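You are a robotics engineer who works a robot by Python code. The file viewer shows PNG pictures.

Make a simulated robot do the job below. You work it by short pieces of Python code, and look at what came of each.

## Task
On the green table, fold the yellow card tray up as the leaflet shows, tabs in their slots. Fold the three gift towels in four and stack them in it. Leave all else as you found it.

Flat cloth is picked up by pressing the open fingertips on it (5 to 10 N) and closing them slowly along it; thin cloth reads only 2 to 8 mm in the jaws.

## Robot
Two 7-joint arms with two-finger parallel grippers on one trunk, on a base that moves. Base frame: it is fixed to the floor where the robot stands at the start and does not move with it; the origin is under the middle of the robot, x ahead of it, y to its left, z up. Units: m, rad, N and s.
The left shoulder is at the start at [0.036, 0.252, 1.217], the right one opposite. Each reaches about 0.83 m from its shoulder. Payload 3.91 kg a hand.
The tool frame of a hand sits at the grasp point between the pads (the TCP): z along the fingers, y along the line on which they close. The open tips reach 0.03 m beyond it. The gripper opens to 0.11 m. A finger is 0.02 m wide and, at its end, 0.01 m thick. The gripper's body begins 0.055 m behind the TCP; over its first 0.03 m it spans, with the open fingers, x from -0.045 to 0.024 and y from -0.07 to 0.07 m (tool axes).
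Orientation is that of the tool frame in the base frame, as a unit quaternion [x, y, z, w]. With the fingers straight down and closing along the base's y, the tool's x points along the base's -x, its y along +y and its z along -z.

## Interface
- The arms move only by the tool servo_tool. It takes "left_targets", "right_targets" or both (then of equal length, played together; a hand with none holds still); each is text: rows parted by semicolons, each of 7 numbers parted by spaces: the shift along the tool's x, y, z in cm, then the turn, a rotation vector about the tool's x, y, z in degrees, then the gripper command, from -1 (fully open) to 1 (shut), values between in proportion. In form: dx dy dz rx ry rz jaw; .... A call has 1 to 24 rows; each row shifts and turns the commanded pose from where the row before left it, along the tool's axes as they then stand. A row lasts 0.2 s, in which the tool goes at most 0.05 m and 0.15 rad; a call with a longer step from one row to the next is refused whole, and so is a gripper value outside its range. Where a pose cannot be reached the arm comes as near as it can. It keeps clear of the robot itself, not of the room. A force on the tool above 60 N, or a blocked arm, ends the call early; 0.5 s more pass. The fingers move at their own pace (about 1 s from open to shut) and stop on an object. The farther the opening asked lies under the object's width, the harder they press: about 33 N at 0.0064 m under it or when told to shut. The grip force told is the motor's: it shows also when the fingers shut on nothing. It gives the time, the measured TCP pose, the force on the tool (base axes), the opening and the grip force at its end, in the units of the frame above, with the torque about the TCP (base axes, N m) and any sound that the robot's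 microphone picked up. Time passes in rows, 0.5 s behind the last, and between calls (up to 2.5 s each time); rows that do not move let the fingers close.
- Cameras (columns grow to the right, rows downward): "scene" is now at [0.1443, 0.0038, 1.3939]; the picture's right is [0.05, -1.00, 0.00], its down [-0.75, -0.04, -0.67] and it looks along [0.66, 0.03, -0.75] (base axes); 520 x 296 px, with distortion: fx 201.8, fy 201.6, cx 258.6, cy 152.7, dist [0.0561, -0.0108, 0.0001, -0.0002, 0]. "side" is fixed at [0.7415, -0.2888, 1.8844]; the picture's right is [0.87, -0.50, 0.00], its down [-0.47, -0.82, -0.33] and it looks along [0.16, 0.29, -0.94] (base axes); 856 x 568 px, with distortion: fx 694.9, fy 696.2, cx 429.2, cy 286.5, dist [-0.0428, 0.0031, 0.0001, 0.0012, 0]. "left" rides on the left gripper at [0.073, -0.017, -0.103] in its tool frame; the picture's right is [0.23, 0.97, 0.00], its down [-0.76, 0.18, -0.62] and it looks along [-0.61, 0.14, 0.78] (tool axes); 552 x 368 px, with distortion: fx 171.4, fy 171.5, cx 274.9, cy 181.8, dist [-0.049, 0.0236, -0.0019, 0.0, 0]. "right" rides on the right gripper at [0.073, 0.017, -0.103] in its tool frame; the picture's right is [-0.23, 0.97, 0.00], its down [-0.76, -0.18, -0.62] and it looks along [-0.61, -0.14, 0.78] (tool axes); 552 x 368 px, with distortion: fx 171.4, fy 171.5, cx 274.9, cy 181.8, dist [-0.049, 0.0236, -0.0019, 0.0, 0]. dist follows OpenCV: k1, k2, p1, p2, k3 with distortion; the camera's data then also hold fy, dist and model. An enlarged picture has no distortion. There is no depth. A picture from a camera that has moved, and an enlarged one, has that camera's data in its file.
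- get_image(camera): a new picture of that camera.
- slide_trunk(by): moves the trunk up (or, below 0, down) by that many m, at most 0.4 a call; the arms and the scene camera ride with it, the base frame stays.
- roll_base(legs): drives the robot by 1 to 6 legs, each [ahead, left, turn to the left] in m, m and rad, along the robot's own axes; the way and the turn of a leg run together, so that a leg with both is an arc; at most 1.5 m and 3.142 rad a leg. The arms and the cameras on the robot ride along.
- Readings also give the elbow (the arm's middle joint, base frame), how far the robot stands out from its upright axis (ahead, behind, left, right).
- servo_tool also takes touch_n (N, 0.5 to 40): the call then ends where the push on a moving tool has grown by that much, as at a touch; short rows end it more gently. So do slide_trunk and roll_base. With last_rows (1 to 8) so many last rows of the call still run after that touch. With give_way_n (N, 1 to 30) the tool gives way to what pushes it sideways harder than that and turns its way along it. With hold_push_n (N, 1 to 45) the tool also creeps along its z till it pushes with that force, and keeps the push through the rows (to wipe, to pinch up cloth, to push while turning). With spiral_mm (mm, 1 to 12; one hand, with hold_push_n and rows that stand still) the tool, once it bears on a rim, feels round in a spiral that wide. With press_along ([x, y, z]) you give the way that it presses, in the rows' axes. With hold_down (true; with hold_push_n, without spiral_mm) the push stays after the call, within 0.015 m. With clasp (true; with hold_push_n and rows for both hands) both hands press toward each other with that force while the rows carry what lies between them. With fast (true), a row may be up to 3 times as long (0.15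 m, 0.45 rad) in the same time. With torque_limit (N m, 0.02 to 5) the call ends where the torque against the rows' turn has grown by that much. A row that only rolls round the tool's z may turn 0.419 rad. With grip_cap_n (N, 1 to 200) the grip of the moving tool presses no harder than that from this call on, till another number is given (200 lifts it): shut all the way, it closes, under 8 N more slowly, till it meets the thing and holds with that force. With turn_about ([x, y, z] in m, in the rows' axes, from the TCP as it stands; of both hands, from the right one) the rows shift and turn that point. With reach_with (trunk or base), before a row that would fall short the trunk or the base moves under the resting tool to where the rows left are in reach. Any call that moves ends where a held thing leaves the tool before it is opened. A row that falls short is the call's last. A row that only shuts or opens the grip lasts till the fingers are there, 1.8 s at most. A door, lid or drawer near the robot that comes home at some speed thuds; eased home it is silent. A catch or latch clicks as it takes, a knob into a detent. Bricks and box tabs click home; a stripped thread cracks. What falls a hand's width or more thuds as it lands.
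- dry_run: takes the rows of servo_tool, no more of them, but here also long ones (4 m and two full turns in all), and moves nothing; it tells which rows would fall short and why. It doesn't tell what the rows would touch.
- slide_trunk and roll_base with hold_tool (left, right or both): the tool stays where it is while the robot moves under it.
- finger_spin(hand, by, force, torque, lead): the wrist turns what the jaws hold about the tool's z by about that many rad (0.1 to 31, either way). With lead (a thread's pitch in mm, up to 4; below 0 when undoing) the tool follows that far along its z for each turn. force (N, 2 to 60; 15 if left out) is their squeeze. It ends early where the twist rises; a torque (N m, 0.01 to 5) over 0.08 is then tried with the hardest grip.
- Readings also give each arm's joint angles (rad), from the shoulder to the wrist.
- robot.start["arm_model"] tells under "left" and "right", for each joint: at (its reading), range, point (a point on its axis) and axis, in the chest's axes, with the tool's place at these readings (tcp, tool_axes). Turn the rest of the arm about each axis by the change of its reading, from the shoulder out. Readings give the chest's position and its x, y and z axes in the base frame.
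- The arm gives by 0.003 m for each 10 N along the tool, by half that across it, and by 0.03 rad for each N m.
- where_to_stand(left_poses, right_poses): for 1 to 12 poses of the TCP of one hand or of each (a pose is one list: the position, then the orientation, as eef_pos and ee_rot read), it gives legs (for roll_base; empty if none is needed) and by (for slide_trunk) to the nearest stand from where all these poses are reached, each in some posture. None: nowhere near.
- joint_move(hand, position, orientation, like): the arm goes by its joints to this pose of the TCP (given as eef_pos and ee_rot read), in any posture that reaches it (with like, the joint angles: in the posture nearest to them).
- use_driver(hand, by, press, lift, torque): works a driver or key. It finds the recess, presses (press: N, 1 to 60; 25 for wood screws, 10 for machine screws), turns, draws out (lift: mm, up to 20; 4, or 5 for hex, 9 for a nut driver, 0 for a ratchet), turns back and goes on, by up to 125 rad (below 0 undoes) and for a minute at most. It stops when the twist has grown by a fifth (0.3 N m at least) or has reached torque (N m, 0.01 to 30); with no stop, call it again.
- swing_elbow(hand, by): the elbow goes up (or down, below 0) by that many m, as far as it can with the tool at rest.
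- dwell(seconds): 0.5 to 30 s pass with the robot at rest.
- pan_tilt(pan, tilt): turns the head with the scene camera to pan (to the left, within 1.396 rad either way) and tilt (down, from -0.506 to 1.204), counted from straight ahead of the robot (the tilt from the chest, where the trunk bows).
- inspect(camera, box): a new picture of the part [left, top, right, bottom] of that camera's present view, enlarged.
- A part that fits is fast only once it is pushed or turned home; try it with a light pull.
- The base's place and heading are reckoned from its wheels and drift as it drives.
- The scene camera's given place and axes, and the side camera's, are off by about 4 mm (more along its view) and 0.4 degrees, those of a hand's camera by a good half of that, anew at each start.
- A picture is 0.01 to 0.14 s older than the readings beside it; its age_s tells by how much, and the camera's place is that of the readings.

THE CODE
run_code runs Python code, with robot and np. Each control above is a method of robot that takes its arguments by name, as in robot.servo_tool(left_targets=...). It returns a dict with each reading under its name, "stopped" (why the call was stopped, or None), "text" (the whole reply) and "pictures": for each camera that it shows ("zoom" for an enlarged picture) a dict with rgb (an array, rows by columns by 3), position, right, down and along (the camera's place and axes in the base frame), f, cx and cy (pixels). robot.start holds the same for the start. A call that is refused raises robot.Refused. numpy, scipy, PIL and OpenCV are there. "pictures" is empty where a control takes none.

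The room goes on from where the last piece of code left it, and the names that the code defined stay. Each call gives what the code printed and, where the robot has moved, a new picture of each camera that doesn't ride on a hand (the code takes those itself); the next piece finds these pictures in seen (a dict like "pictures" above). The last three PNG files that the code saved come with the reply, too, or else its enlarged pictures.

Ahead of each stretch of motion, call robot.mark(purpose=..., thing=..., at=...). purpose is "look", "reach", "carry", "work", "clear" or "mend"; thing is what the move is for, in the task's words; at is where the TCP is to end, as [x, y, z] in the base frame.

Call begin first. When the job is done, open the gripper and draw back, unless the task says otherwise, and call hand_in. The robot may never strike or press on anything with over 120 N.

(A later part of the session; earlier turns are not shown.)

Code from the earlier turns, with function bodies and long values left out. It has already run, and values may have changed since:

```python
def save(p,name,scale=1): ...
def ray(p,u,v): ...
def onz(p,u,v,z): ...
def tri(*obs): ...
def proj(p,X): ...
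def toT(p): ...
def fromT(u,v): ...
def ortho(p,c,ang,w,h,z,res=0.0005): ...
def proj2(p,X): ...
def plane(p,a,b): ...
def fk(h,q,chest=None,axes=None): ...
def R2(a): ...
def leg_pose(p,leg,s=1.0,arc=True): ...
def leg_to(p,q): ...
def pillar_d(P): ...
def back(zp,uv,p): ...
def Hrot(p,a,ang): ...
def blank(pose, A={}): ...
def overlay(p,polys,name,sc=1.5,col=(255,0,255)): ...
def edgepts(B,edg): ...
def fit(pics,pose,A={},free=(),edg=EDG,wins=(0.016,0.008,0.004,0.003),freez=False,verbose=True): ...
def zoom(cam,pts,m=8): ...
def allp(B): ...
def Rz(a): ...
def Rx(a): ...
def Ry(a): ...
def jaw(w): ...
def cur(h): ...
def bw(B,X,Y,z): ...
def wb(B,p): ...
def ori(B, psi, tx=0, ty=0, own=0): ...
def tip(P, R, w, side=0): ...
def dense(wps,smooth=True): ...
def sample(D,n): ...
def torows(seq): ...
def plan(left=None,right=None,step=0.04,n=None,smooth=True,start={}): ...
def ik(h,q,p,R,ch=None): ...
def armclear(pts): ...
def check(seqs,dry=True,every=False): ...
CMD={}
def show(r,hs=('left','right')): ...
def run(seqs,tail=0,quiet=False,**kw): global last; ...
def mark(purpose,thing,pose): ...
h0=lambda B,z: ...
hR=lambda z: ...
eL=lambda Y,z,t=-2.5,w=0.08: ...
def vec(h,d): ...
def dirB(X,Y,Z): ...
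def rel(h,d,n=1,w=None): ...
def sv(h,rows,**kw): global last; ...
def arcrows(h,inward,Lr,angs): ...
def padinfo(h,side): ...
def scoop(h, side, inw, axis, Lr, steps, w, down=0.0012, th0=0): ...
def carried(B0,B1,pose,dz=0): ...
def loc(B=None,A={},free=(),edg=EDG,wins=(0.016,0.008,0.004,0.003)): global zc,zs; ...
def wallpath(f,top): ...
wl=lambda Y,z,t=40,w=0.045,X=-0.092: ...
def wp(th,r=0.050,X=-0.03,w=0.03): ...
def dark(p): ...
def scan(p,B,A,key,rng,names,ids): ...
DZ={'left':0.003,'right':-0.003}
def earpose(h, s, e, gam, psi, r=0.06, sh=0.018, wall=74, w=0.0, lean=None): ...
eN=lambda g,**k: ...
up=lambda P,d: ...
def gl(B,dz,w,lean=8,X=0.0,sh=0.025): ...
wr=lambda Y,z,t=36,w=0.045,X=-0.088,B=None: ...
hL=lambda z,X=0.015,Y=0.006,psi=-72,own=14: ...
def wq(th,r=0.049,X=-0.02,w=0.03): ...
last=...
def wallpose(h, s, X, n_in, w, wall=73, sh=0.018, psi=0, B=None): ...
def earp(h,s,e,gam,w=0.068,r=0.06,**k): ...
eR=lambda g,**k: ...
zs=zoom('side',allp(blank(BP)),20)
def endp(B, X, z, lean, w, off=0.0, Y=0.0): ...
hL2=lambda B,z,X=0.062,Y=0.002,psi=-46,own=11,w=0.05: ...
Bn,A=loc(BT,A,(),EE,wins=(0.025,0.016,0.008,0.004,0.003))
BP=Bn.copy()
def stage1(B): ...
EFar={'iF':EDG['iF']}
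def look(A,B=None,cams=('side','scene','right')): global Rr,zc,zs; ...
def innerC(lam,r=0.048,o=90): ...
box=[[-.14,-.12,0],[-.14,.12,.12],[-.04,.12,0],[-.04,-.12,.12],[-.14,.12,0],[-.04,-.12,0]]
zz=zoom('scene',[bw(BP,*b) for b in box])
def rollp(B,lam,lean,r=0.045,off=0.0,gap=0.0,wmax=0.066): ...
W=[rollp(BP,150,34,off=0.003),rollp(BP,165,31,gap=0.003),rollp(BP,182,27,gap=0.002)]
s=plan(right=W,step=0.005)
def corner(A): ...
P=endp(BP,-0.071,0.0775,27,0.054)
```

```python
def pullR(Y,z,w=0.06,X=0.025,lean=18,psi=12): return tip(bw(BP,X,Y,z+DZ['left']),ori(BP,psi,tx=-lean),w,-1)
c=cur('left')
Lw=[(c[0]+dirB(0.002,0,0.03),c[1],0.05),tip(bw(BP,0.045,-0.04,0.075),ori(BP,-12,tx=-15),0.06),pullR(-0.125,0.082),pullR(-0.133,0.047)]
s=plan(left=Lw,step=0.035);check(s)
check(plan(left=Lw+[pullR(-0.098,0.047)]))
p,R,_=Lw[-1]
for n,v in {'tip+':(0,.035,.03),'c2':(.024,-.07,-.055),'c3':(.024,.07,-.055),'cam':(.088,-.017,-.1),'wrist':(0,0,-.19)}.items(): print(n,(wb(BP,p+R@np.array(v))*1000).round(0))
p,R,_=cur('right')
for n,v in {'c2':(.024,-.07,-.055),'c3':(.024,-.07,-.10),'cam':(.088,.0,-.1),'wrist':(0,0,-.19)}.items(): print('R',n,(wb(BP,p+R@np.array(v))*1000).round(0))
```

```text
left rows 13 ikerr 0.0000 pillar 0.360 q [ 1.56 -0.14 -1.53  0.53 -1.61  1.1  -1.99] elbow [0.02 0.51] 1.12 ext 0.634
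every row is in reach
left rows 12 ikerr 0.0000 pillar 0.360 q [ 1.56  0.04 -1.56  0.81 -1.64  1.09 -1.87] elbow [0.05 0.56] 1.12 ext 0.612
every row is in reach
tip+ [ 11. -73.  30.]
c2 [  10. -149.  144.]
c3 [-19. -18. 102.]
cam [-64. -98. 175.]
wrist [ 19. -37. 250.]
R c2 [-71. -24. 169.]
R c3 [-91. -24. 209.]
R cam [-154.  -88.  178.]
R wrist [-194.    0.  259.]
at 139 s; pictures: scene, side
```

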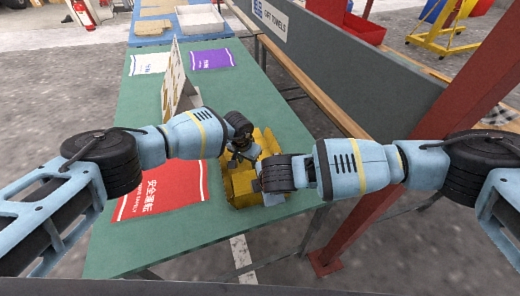

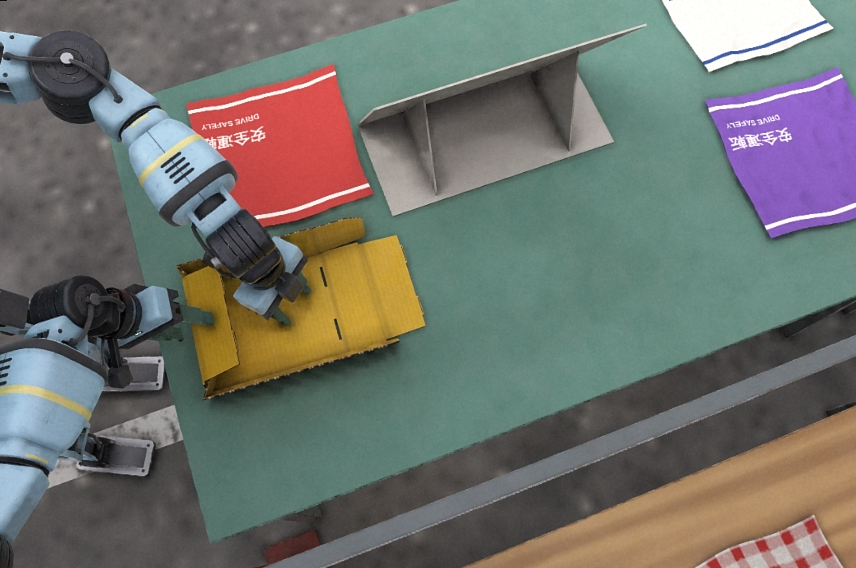

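```python
Lw=[(c[0]+dirB(0.002,0,0.03),c[1],0.05),tip(bw(BP,0.045,-0.04,0.075),ori(BP,-12,tx=-15),0.06),pullR(-0.122,0.080),pullR(-0.130,0.048)]
mark('mend','yellow card tray',pullR(-0.098,0.047))
run(plan(left=Lw,step=0.035,start={'left':(c[0]-[0,0,0.009],c[1],c[2])}));padinfo('left',-1)
run(plan(left=[pullR(-0.098,0.047)],step=0.005),touch_n=8);padinfo('left',-1);padinfo('right',-1);print(last['right_wrist_force'])
A.update(oN=100,iN=68,eLN=112,eRN=100,wL=68,wR=88);corner(A)
```

```text
left pos [0.6683, 0.0276, 0.8665] tipB [  18.4 -101.    37.9] F [0.2, 0.0, 0.0] Fb [0.2 0. ] T [-0.01, 0.04, -0.02] open 0.06 0.0 q [ 1.56 -0.11 -1.54  0.58 -1.63  1.1  -1.95] pillar 0.563
  >> left joints allow a turn about the tool's z of: [1.047, -4.887]
pad [  24.6 -129.    46.7] finger dir deg X,Y [  0.14 -17.51]
left pos [0.6751, 0.0556, 0.8713] tipB [ 19.1 -72.6  42.8] F [0.9, -4.9, 2.5] Fb [ 1.9 -4.6] T [-0.09, 0.02, -0.05] open 0.0608 2.3 q [ 1.56  0.05 -1.55  0.84 -1.65  1.08 -1.85] pillar 0.611
  >> left joints allow a turn about the tool's z of: [1.047, -4.887]
pad [  25.3 -100.8   52.3] finger dir deg X,Y [  0.32 -18.42]
pad [-72.    2.2  72. ] finger dir deg X,Y [26.1   0.56]
[-1.8, 3.6, 4.7]
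at 145 s; pictures: scene, side, a.png, b.png, c.png
```

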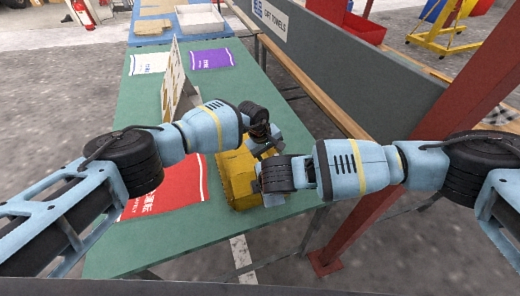

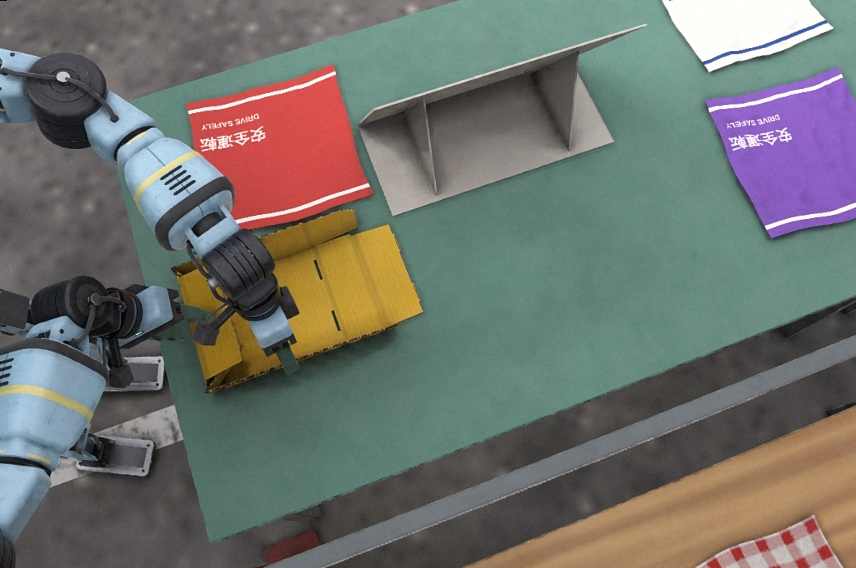

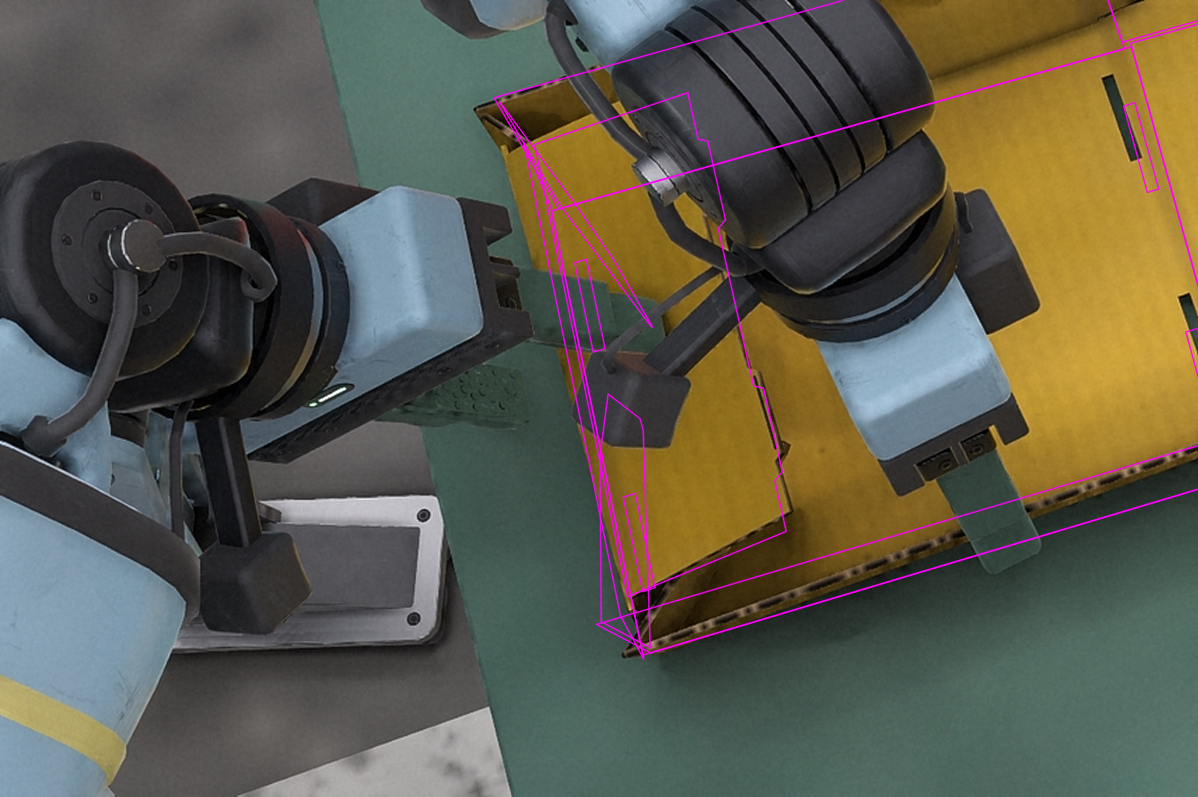

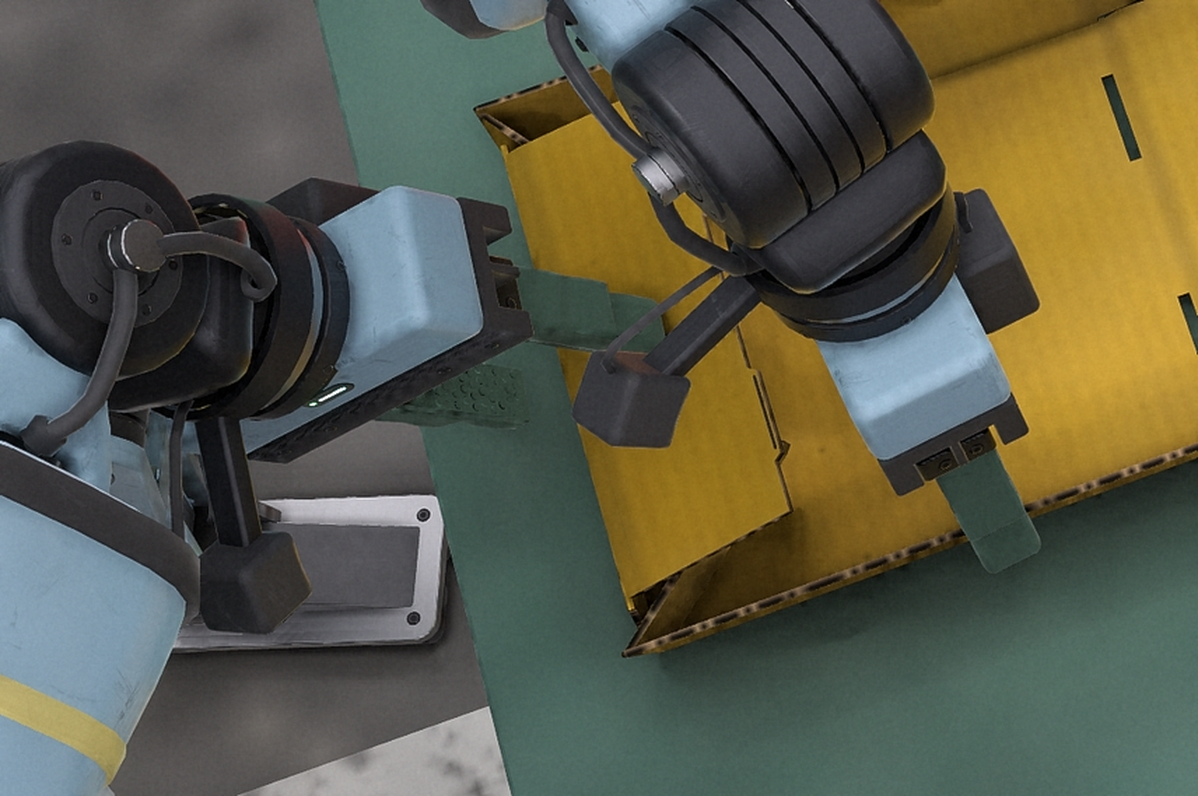

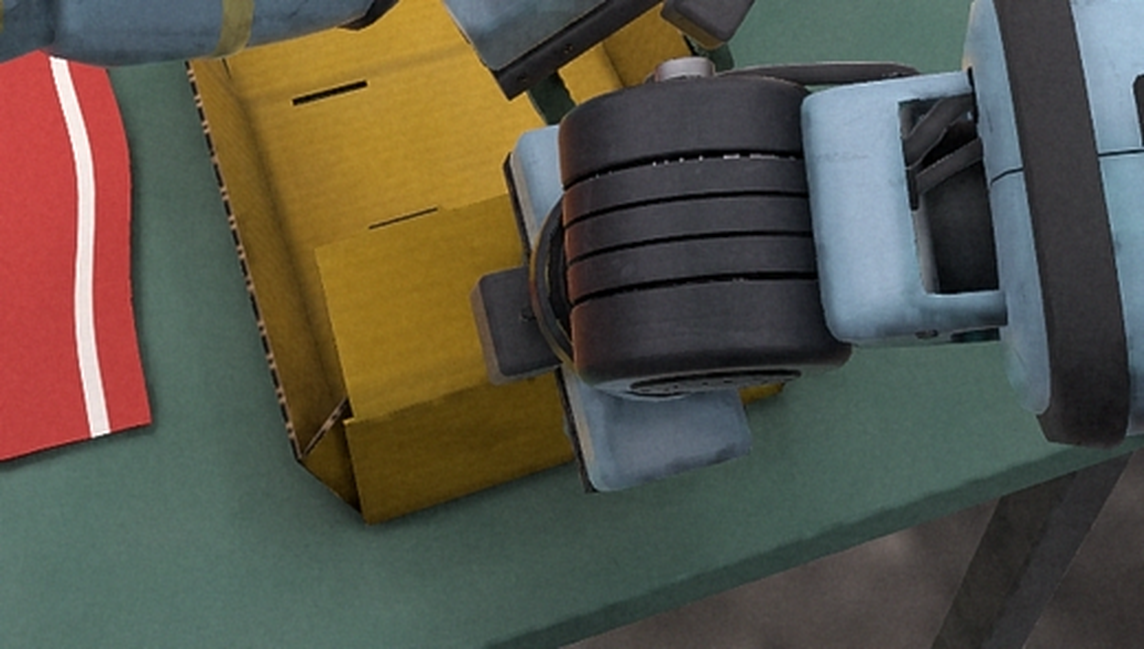

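```python
A.update(oN=101,iN=68,eLN=115,eRN=135,wL=68,wR=73)
Bn,_=loc(BP+[0,0.004,0.055],A,(),EFar)
print(Bn-BP);overlay(zs,blank(Bn,A),'a.png',1.5)
```

```text
n 19 mad mm 0.06 [ 0.6712  0.129  -0.156   0.8015] deg -8.94 {}
 table [0.1709 0.305 ] 0.3
[0.0009 0.0076 0.0625]
at 145 s; pictures: a.png
```

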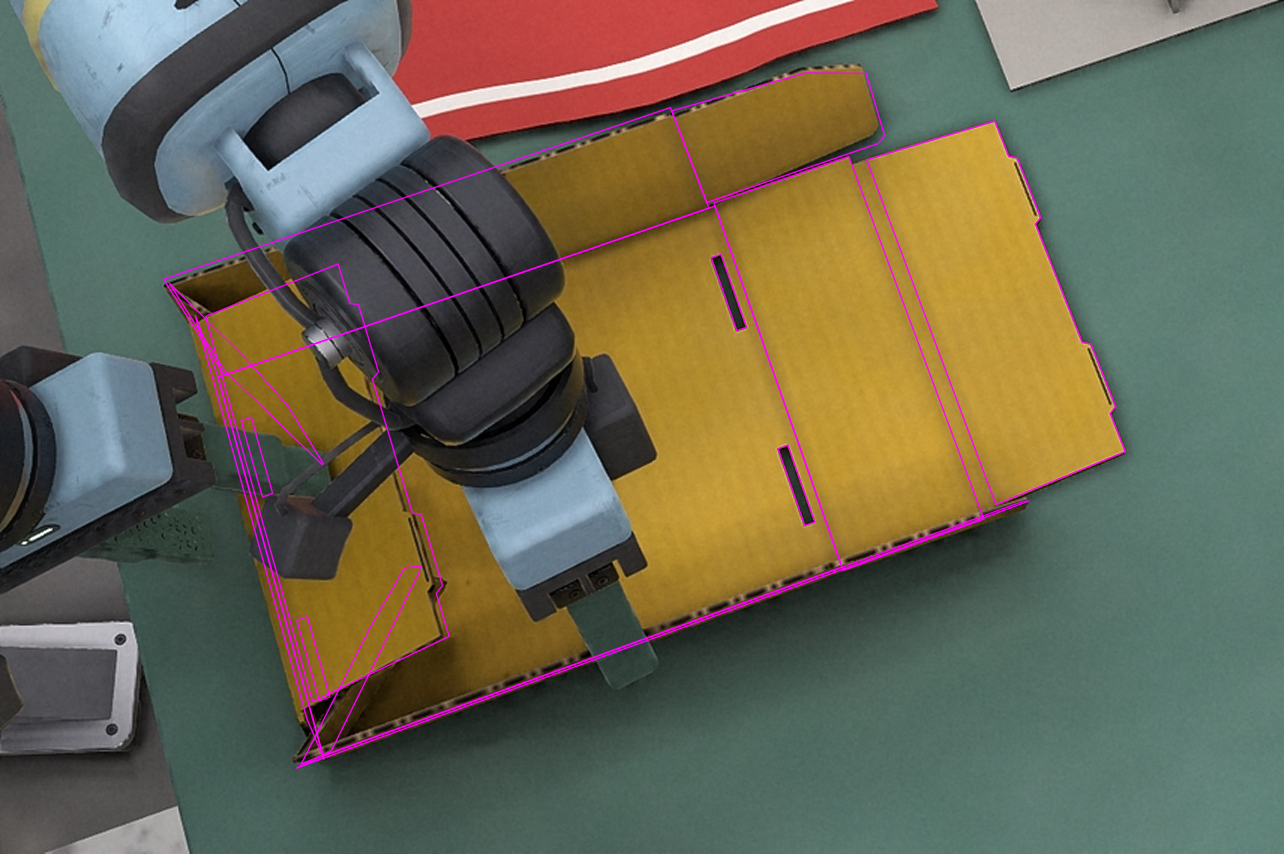

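```python
BP=Bn.copy()
def pusher(X,z,Y=0.010,w=0.10,psi=-52,lean=12):
    R=ori(BP,psi,ty=lean);P=bw(BP,X,Y,z+DZ['left']);return (P-R@np.array([0.010,-w/2-0.010,0.03]),R,w)
c=cur('left')
Lw=[(c[0]+dirB(0.002,-0.014,0.006),c[1],0.06),(c[0]+dirB(0.008,-0.012,0.034),c[1],0.06),tip(bw(BP,0.04,-0.01,0.085),ori(BP,-22,tx=-10,ty=5),0.08),pusher(-0.018,0.058)]
s=plan(left=Lw,step=0.035);check(s);check(plan(left=Lw+[pusher(-0.062,0.058)]))
p,R,_=pusher(-0.062,0.058)
for n,v in {'tipfar':(0,.055,.03),'ledge':(.01,-.0655,0.005),'c2':(.024,-.07,-.055),'c3':(.024,-.07,-.1),'cam':(.088,-.03,-.1),'wrist':(0,0,-.19)}.items(): print(n,(wb(BP,p+R@np.array(v))*1000).round(0))
p,R,_=endp(BP,-0.075,0.091,27,0.058)
for n,v in {'tipo':(0,.029,.03),'c2':(-.024,-.07,-.055),'c3':(-.024,-.07,-.10),'wrist':(0,0,-.19)}.items(): print('R',n,(wb(BP,p+R@np.array(v))*1000).round(0))
padinfo('right',-1)
```

```text
left rows 12 ikerr 0.0275 pillar 0.381 q [ 1.61  0.11 -1.57  0.72 -1.54  1.48 -2.98] elbow [0.06 0.58] 1.13 ext 0.621
left hand would fall short: row 12 (row 12: joint 7 at its end (1 is at the shoulder); short by 0.006 m and 0.052 rad; another posture of the arm reaches the last pose; with reach_with the robot looks for a place from which the rows are in reach)
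left rows 12 ikerr 0.0162 pillar 0.382 q [ 1.6   0.22 -1.59  1.03 -1.56  1.45 -2.87] elbow [0.07 0.61] 1.13 ext 0.587
every row is in reach
tipfar [33. 73. 41.]
ledge [-61.   7.  86.]
c2 [-60.  15. 148.]
c3 [-51.  15. 192.]
cam [-59.  90. 193.]
wrist [ 36.  39. 265.]
R tipo [-127.    0.   62.]
R c2 [-77.  24. 182.]
R c3 [-97.  24. 222.]
R wrist [-201.   -0.  271.]
pad [-71.4  -1.   72. ] finger dir deg X,Y [26.08 -1.01]
at 145 s; pictures: scene, side
```

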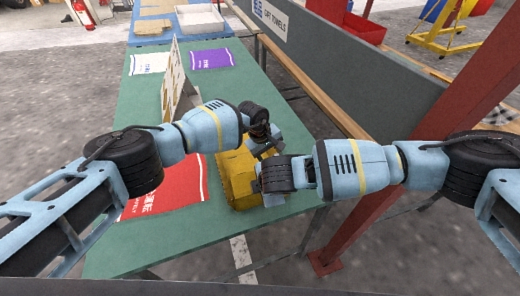

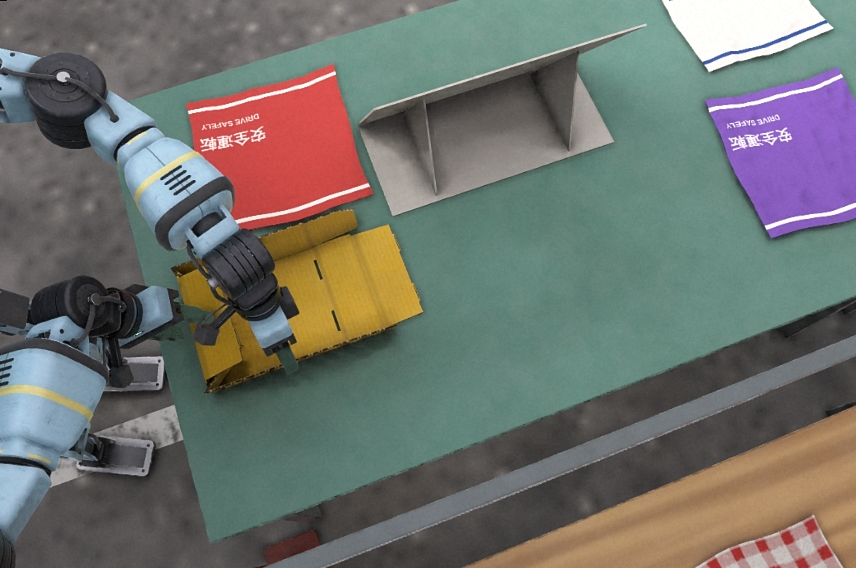

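```python
pu=lambda X,z=0.058:pusher(X,z,Y=0.006,psi=-40,lean=11)
Lw[-1]=pu(-0.022)
s=plan(left=Lw,step=0.035);check(s)
Rp=endp(BP,-0.076,0.091,32,0.056)
check(plan(left=Lw+[pu(-0.062)],right=[Rp]))
p,R,_=pu(-0.062)
for n,v in {'tipfar':(0,.055,.03),'ledge':(.01,-.0655,0.005),'c2':(.024,-.07,-.055),'c3':(.024,-.07,-.1),'cam':(.088,-.03,-.1)}.items(): print(n,(wb(BP,p+R@np.array(v))*1000).round(0))
p,R,_=Rp
for n,v in {'tipo':(0,.028,.03),'c2':(-.024,-.07,-.055)}.items(): print('R',n,(wb(BP,p+R@np.array(v))*1000).round(0))
```

```text
left rows 10 ikerr 0.0000 pillar 0.381 q [ 1.62  0.19 -1.59  0.88 -1.55  1.46 -2.77] elbow [0.07 0.6 ] 1.13 ext 0.605
every row is in reach
left rows 10 ikerr 0.0001 pillar 0.382 q [ 1.61  0.26 -1.61  1.12 -1.57  1.44 -2.6 ] elbow [0.08 0.63] 1.13 ext 0.574
right rows 10 ikerr 0.0000 pillar 0.122 q [ 1.66  0.34 -1.83  1.91  0.7  -1.2  -0.14] elbow [-0.16  0.03] 1.14 ext 0.420
every row is in reach
tipfar [18. 88. 45.]
ledge [-61.   2.  86.]
c2 [-63.   7. 148.]
c3 [-54.   7. 192.]
cam [-77.  79. 196.]
R tipo [-123.    0.   58.]
R c2 [-85.  24. 182.]
at 145 s; pictures: scene, side
```

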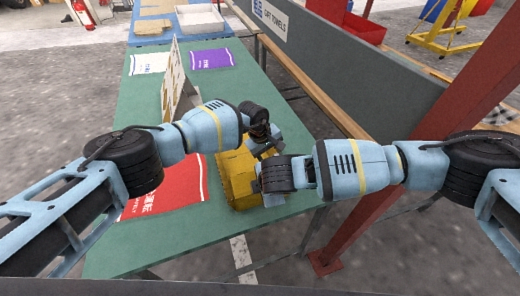

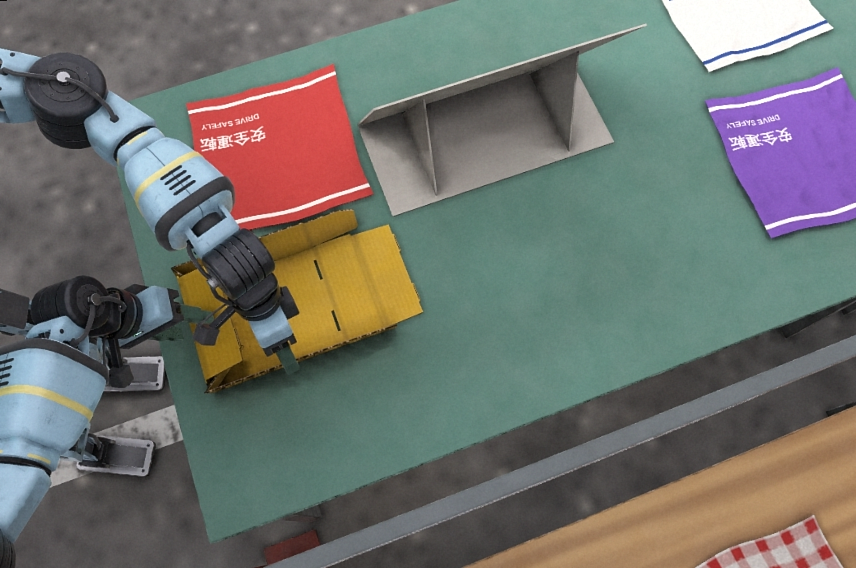

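```python
pu=lambda X,z=0.058:pusher(X,z,Y=-0.005,w=0.092,psi=-40,lean=11)
Lw[-1]=pu(-0.024)
mark('mend','yellow card tray',pu(-0.060))
run(plan(left=Lw,step=0.035))
c=cur('right')
run(plan(left=[pu(-0.060)],right=[Rp],n=9,start={'left':CMD['left'],'right':(c[0]-[0,0,0.0015],c[1],c[2])}),tail=1);padinfo('right',-1)
A.update(oN=87,iN=69,eLN=88,eRN=88,wL=70,wR=72)
Bn,_=loc(BP,A,(),EFar);print(Bn-BP);BP=Bn.copy();corner(A)
```

```text
left pos [0.7009, 0.1579, 0.8806] tipB [19.  33.3 51.2] F [0.2, 0.2, 0.1] Fb [0.2 0.2] T [-0.03, 0.04, 0.0] open 0.0919 0.0 q [ 1.61  0.14 -1.59  0.83 -1.55  1.46 -2.78] pillar 0.640
  >> left joints allow a turn about the tool's z of: [0.175, -5.76]
left pos [0.6665, 0.1641, 0.88] tipB [-15.9  34.   50.6] F [0.9, -0.1, -0.1] Fb [0.9 0. ] T [0.0, 0.1, 0.02] open 0.0918 0.1 q [ 1.61  0.22 -1.6   1.06 -1.57  1.44 -2.62] pillar 0.666
right pos [0.5562, 0.1469, 0.8979] tipB [-100.8   -0.2   72.3] F [-1.3, 0.3, 1.1] Fb [-1.3  0.1] T [-0.02, -0.1, 0.01] open 0.0565 0.1 q [ 1.65  0.34 -1.83  1.9   0.71 -1.2  -0.15] pillar 0.122
  >> left joints allow a turn about the tool's z of: [0.349, -5.585]
  >> right joints allow a turn about the tool's z of: [4.363, -3.665]
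pad [-76.7  -0.2  87. ] finger dir deg X,Y [31.37 -0.12]
n 20 mad mm 0.06 [ 0.6837  0.1275 -0.1541  0.8015] deg -8.83 {}
 table [0.1834 0.3055] 0.4
[ 0.0124 -0.0015  0.0019]
at 149 s; pictures: scene, side, a.png, b.png, c.png
```

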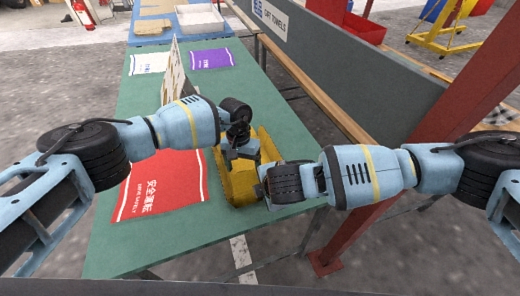

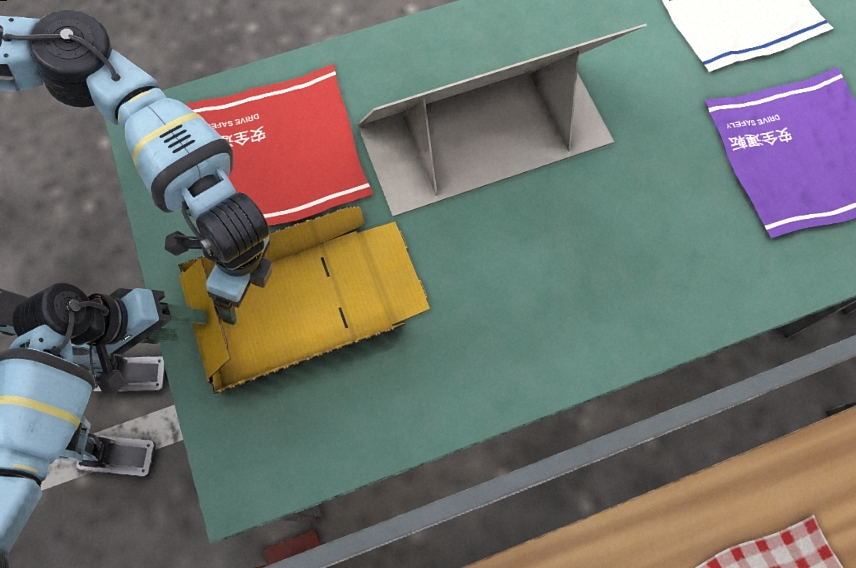

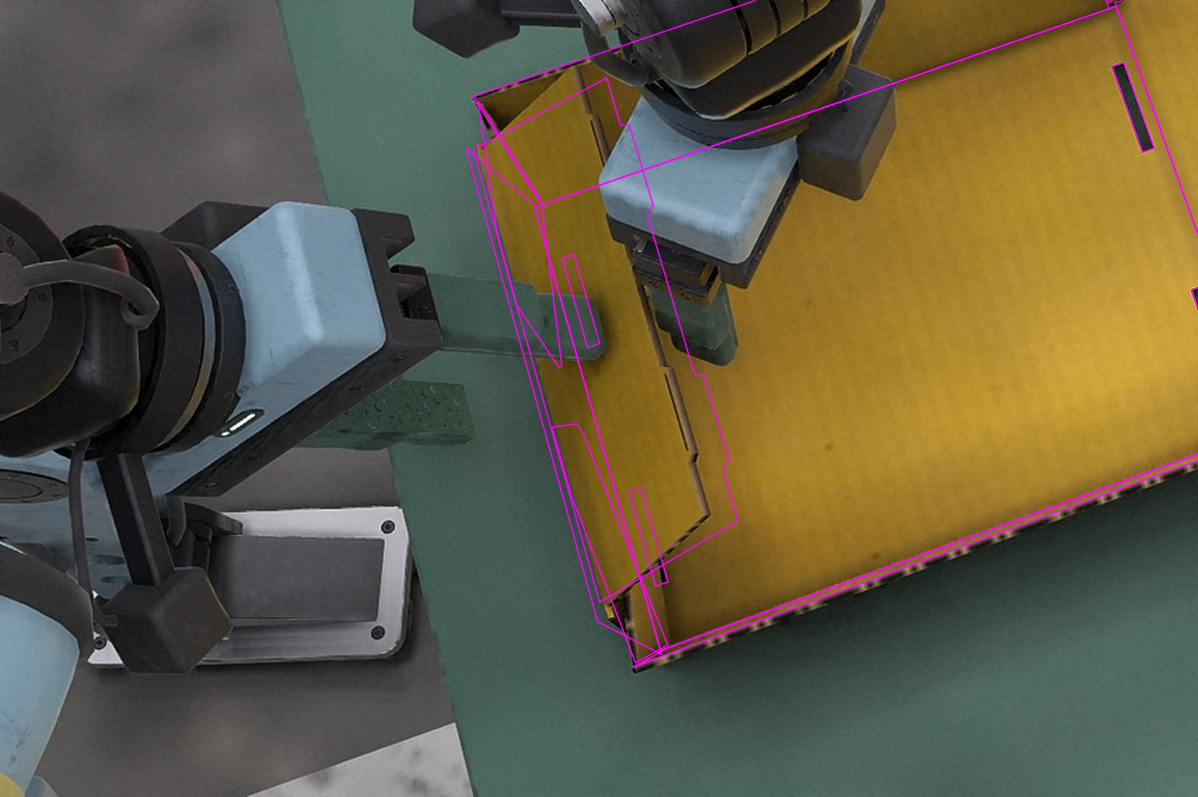

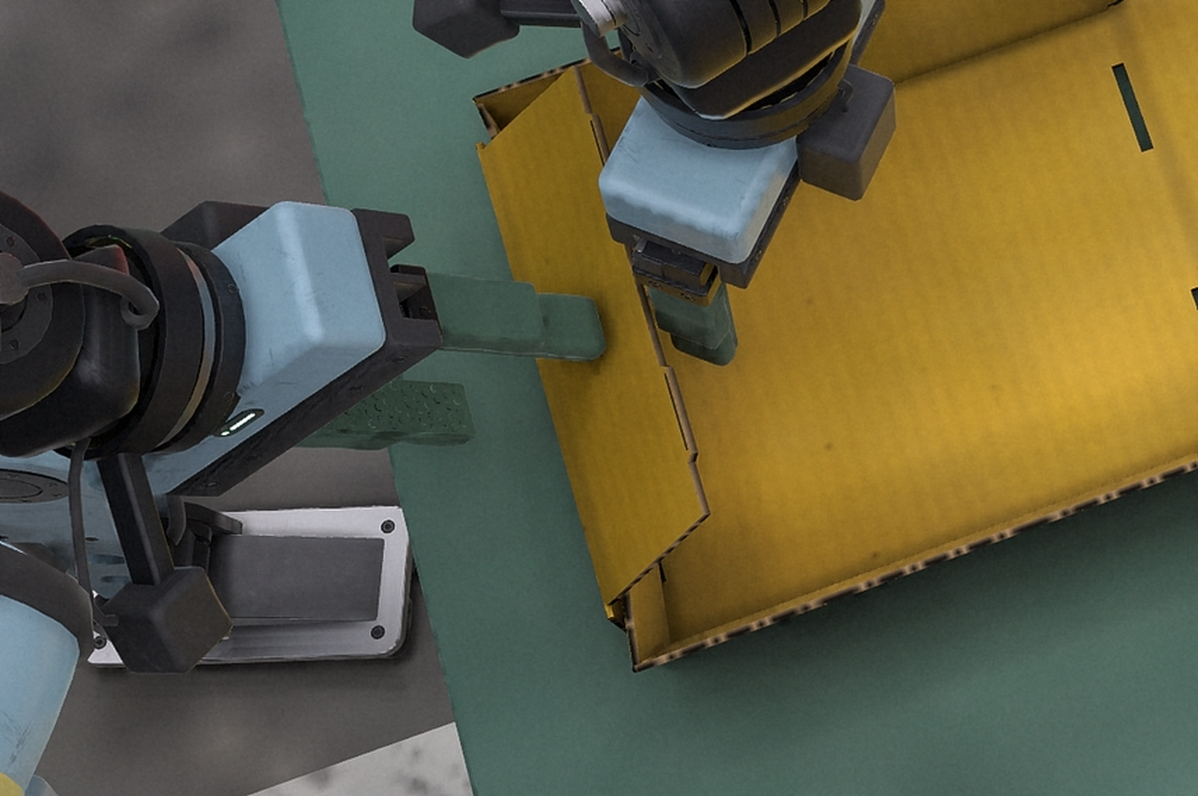

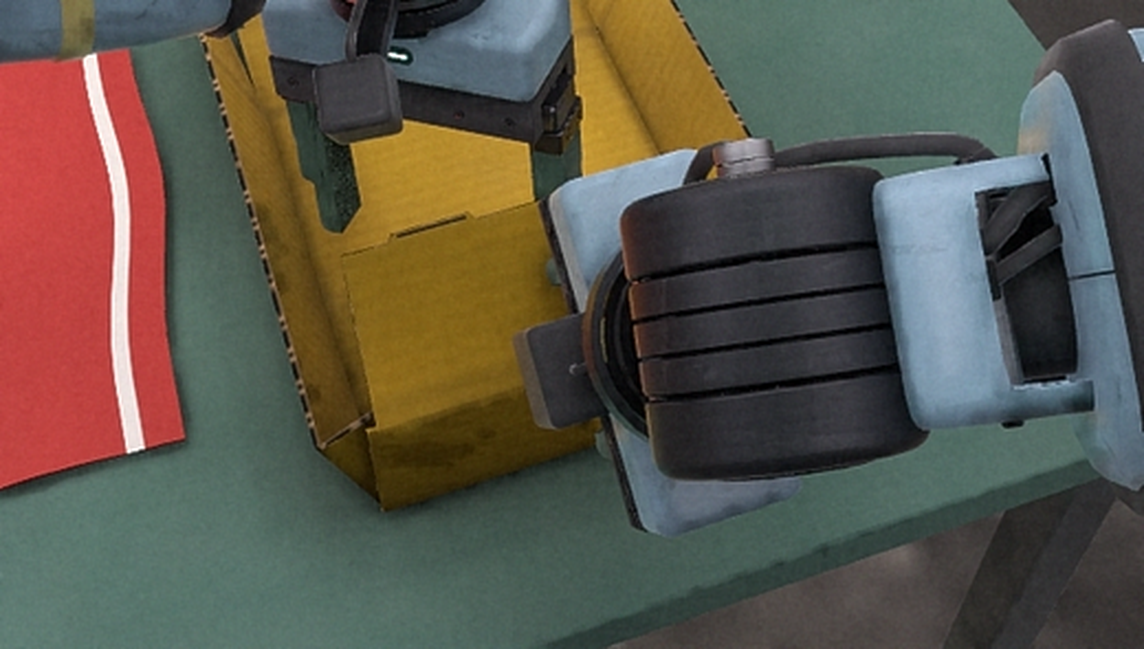

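```python
def rollp(B,lam,lean,r=0.04,o=89,gap=0.002,wmax=0.07,Y=0.0):
    C=innerC(lam,r,o);w=min(wmax,(C[0]+0.1175+gap)/np.cos(np.radians(lean)));return endp(B,C[0],C[1],lean,w,0.0,Y)
Rw=[rollp(BP,150,31,0.034,91,0.012),rollp(BP,163,30,0.040,89,0.004),rollp(BP,182,28,0.040,88,0.003)]
cl=CMD['left'];Lw=[(cl[0]+dirB(0.005,0,-0.005),cl[1],cl[2]),(cl[0]+dirB(0.011,0,-0.012),cl[1],cl[2]),(cl[0]+dirB(0.0155,0,-0.022),cl[1],cl[2])]
s=plan(left=Lw,right=Rw,n=10,start=dict(CMD));check(s);print([round(w[2],4) for w in Rw])
mark('work','yellow card tray',Rw[-1])
run(s,touch_n=12);padinfo('right',-1)
A.update(oN=88,iN=92,eLN=98,eRN=98,wL=82,wR=82)
Bn,_=loc(BP,A,(),EFar);print(Bn-BP);BP=Bn.copy();corner(A)
```

```text
left rows 10 ikerr 0.0000 pillar 0.432 q [ 1.58  0.17 -1.6   0.93 -1.57  1.42 -2.7 ] elbow [0.07 0.6 ] 1.12 ext 0.599
right rows 10 ikerr 0.0001 pillar 0.122 q [ 1.64  0.29 -1.83  1.78  0.8  -1.15 -0.24] elbow [-0.16  0.04] 1.14 ext 0.451
every row is in reach
[np.float64(0.0567), np.float64(0.0559), np.float64(0.0564)]
left pos [0.6815, 0.1618, 0.8634] tipB [-13.6  33.6  34. ] F [4.6, -0.2, 0.6] Fb [4.6 0.5] T [-0.02, 0.19, 0.16] open 0.0914 0.1 q [ 1.58  0.17 -1.6   0.92 -1.56  1.43 -2.7 ] pillar 0.651
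right pos [0.5719, 0.1436, 0.8923] tipB [-98.6  -1.3  65.9] F [-5.0, 0.4, 3.2] Fb [-5.  -0.4] T [-0.1, -0.12, -0.03] open 0.0562 0.1 q [ 1.66  0.3  -1.82  1.81  0.79 -1.17 -0.23] pillar 0.123
  >> left joints allow a turn about the tool's z of: [0.175, -5.585]
  >> right joints allow a turn about the tool's z of: [4.363, -3.316]
  >> stopped in row 10 (right hand): the force on the tool changed by as much as was asked; the commanded pose now lies on the row's line, as far along as the tool got
pad [-73.9  -1.2  79.3] finger dir deg X,Y [28.43 -0.21]
n 20 mad mm 0.10 [ 0.6882  0.127  -0.1538  0.8015] deg -8.81 {}
 table [0.1879 0.3058] 0.5
[ 0.0045 -0.0005  0.0003]
at 152 s; pictures: scene, side, a.png, b.png, c.png
```

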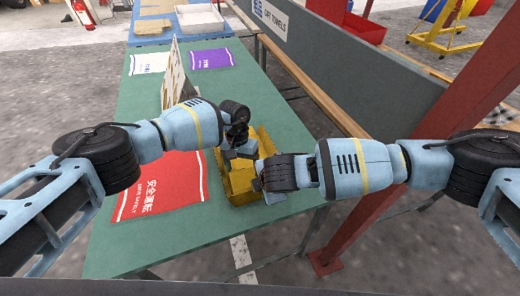

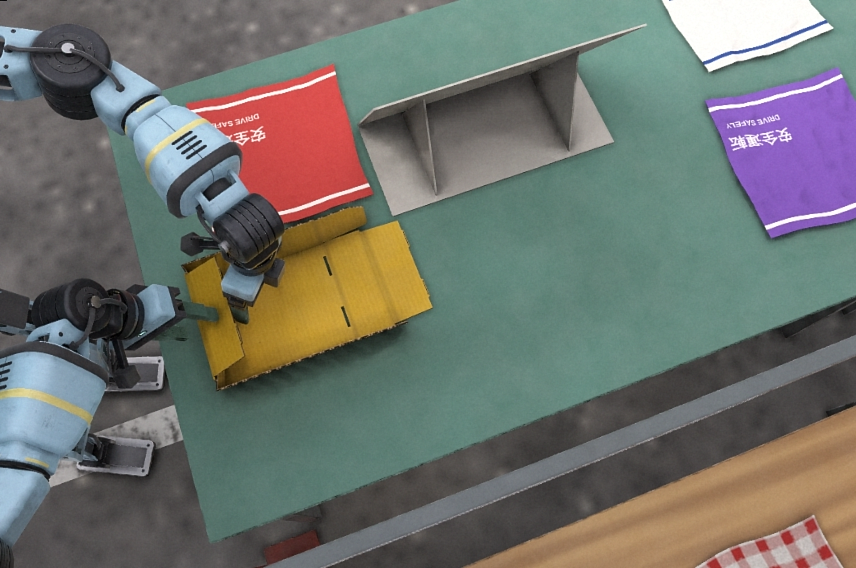

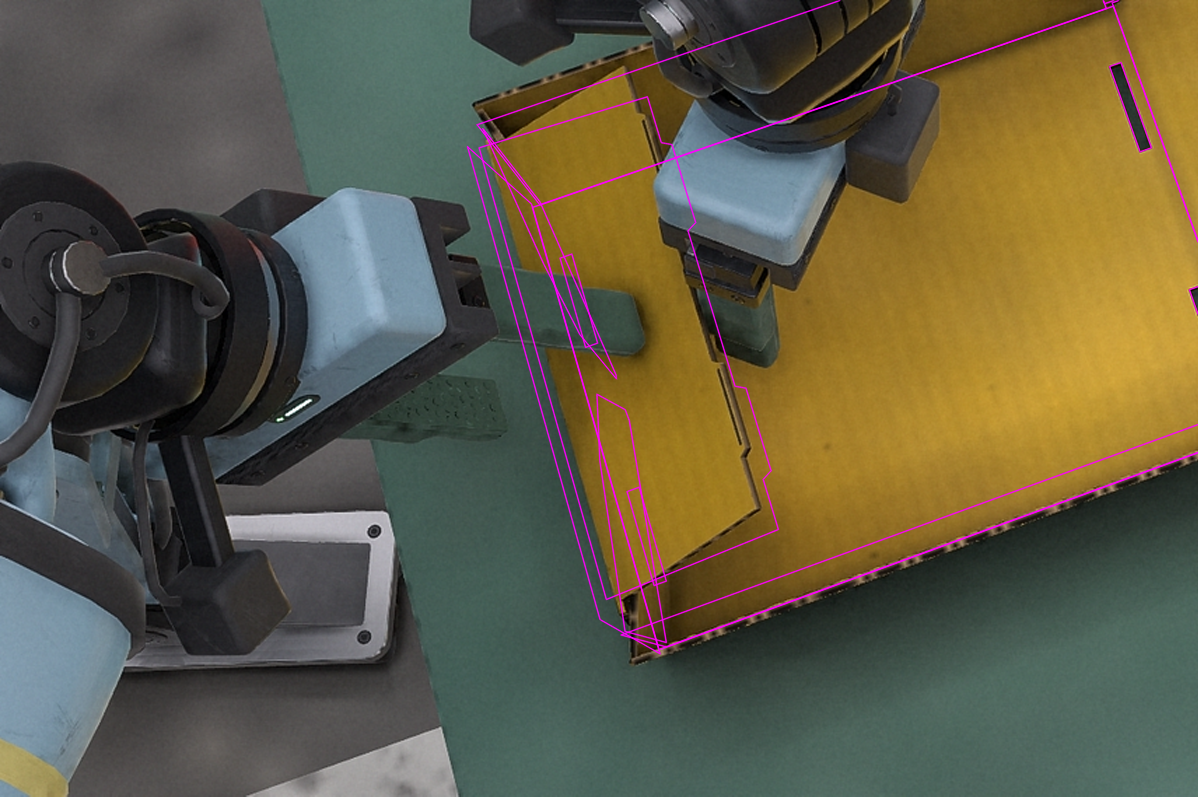

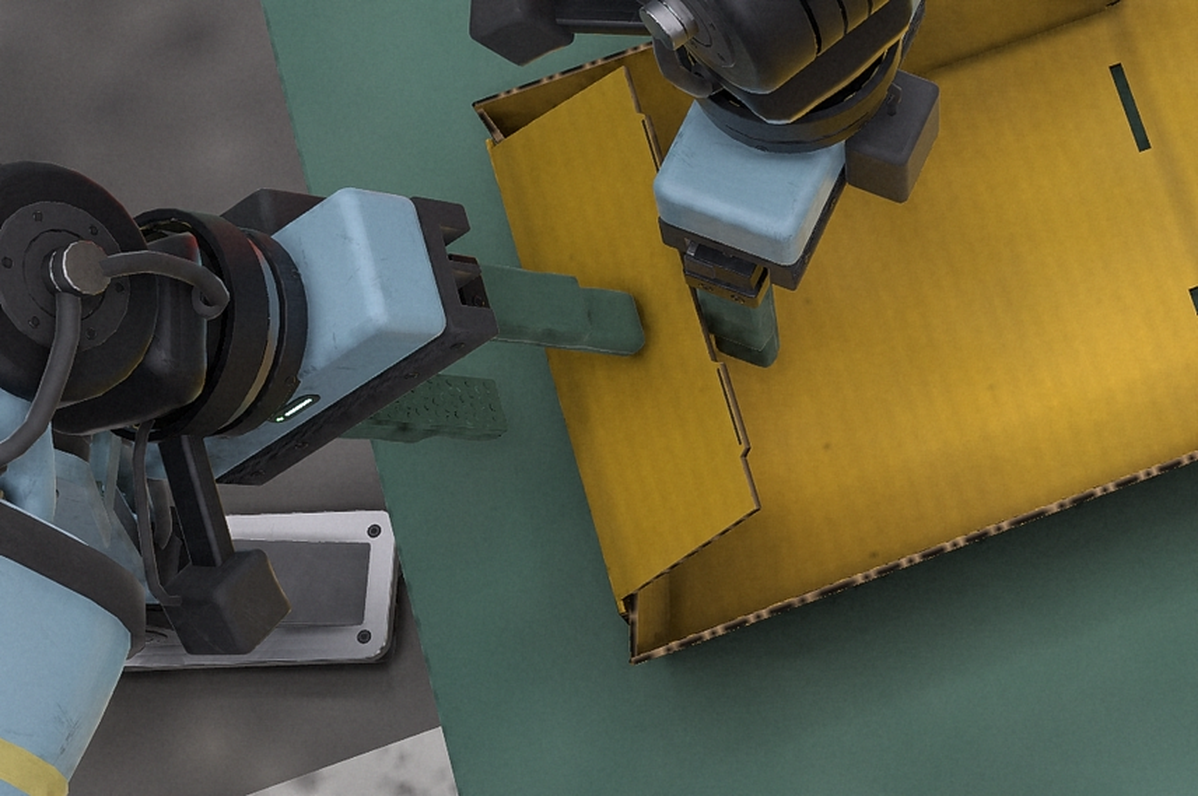

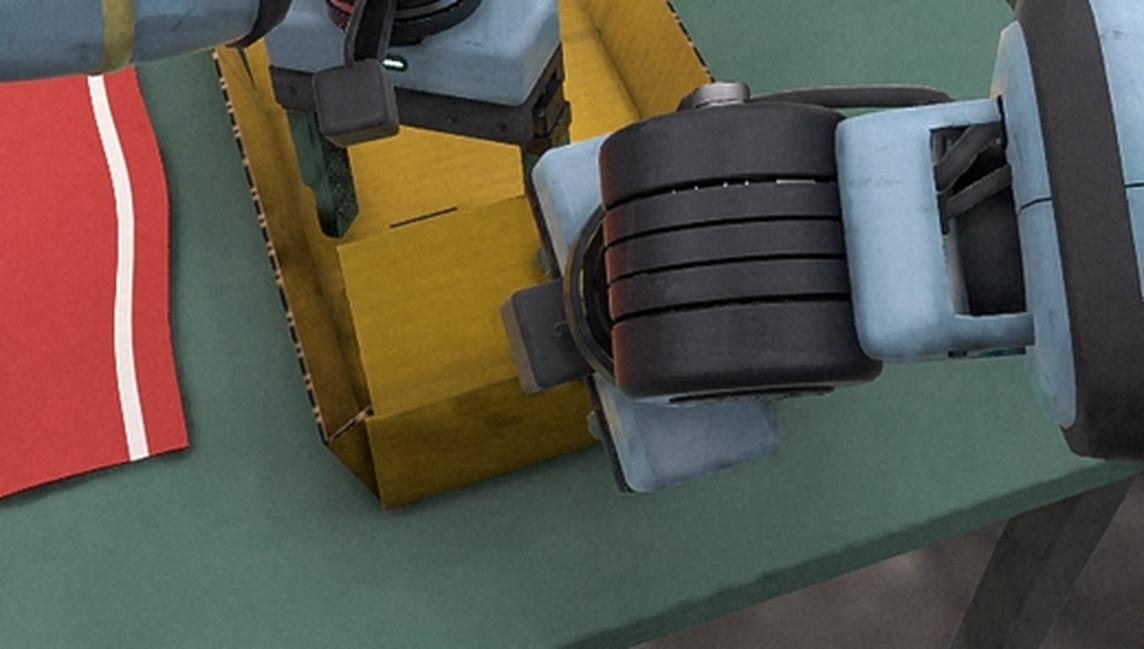

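```python
def sv2(l,r,**kw):
    global last
    last=robot.servo_tool(left_targets=';'.join(l),right_targets=';'.join(r),**kw);show(last);return last
mark('work','yellow card tray',cur('right')[0]+dirB(-0.012,0,-0.016))
sv2(rel('left',dirB(-0.009,0,0),4),rel('right',dirB(-0.015,0,-0.002),4));padinfo('right',-1)
A.update(oN=86,iN=68,eLN=92,eRN=92,wL=72,wR=72)
Bn,_=loc(BP,A,(),EFar);print(Bn-BP);BP=Bn.copy();corner(A)
```

```text
left pos [0.6709, 0.163, 0.8629] tipB [-28.5  32.8  33.5] F [2.9, -0.8, 0.3] Fb [ 3.  -0.3] T [0.0, 0.2, 0.12] open 0.0917 0.0 q [ 1.58  0.2  -1.6   1.   -1.57  1.42 -2.66] pillar 0.658
right pos [0.5597, 0.146, 0.8921] tipB [-115.6   -1.    65.7] F [-1.6, 1.2, 5.0] Fb [-1.8  0.9] T [-0.07, -0.25, 0.07] open 0.0568 0.6 q [ 1.65  0.32 -1.82  1.86  0.78 -1.19 -0.2 ] pillar 0.122
  >> left joints allow a turn about the tool's z of: [0.349, -5.585]
  >> right joints allow a turn about the tool's z of: [4.363, -3.491]
pad [-90.6  -1.   79.2] finger dir deg X,Y [28.33 -0.07]
n 20 mad mm 0.07 [ 0.6883  0.1272 -0.154   0.8015] deg -8.83 {}
 table [0.188  0.3059] 0.4
[ 0.0001  0.0001 -0.0002]
at 153 s; pictures: scene, side, a.png, b.png, c.png
```

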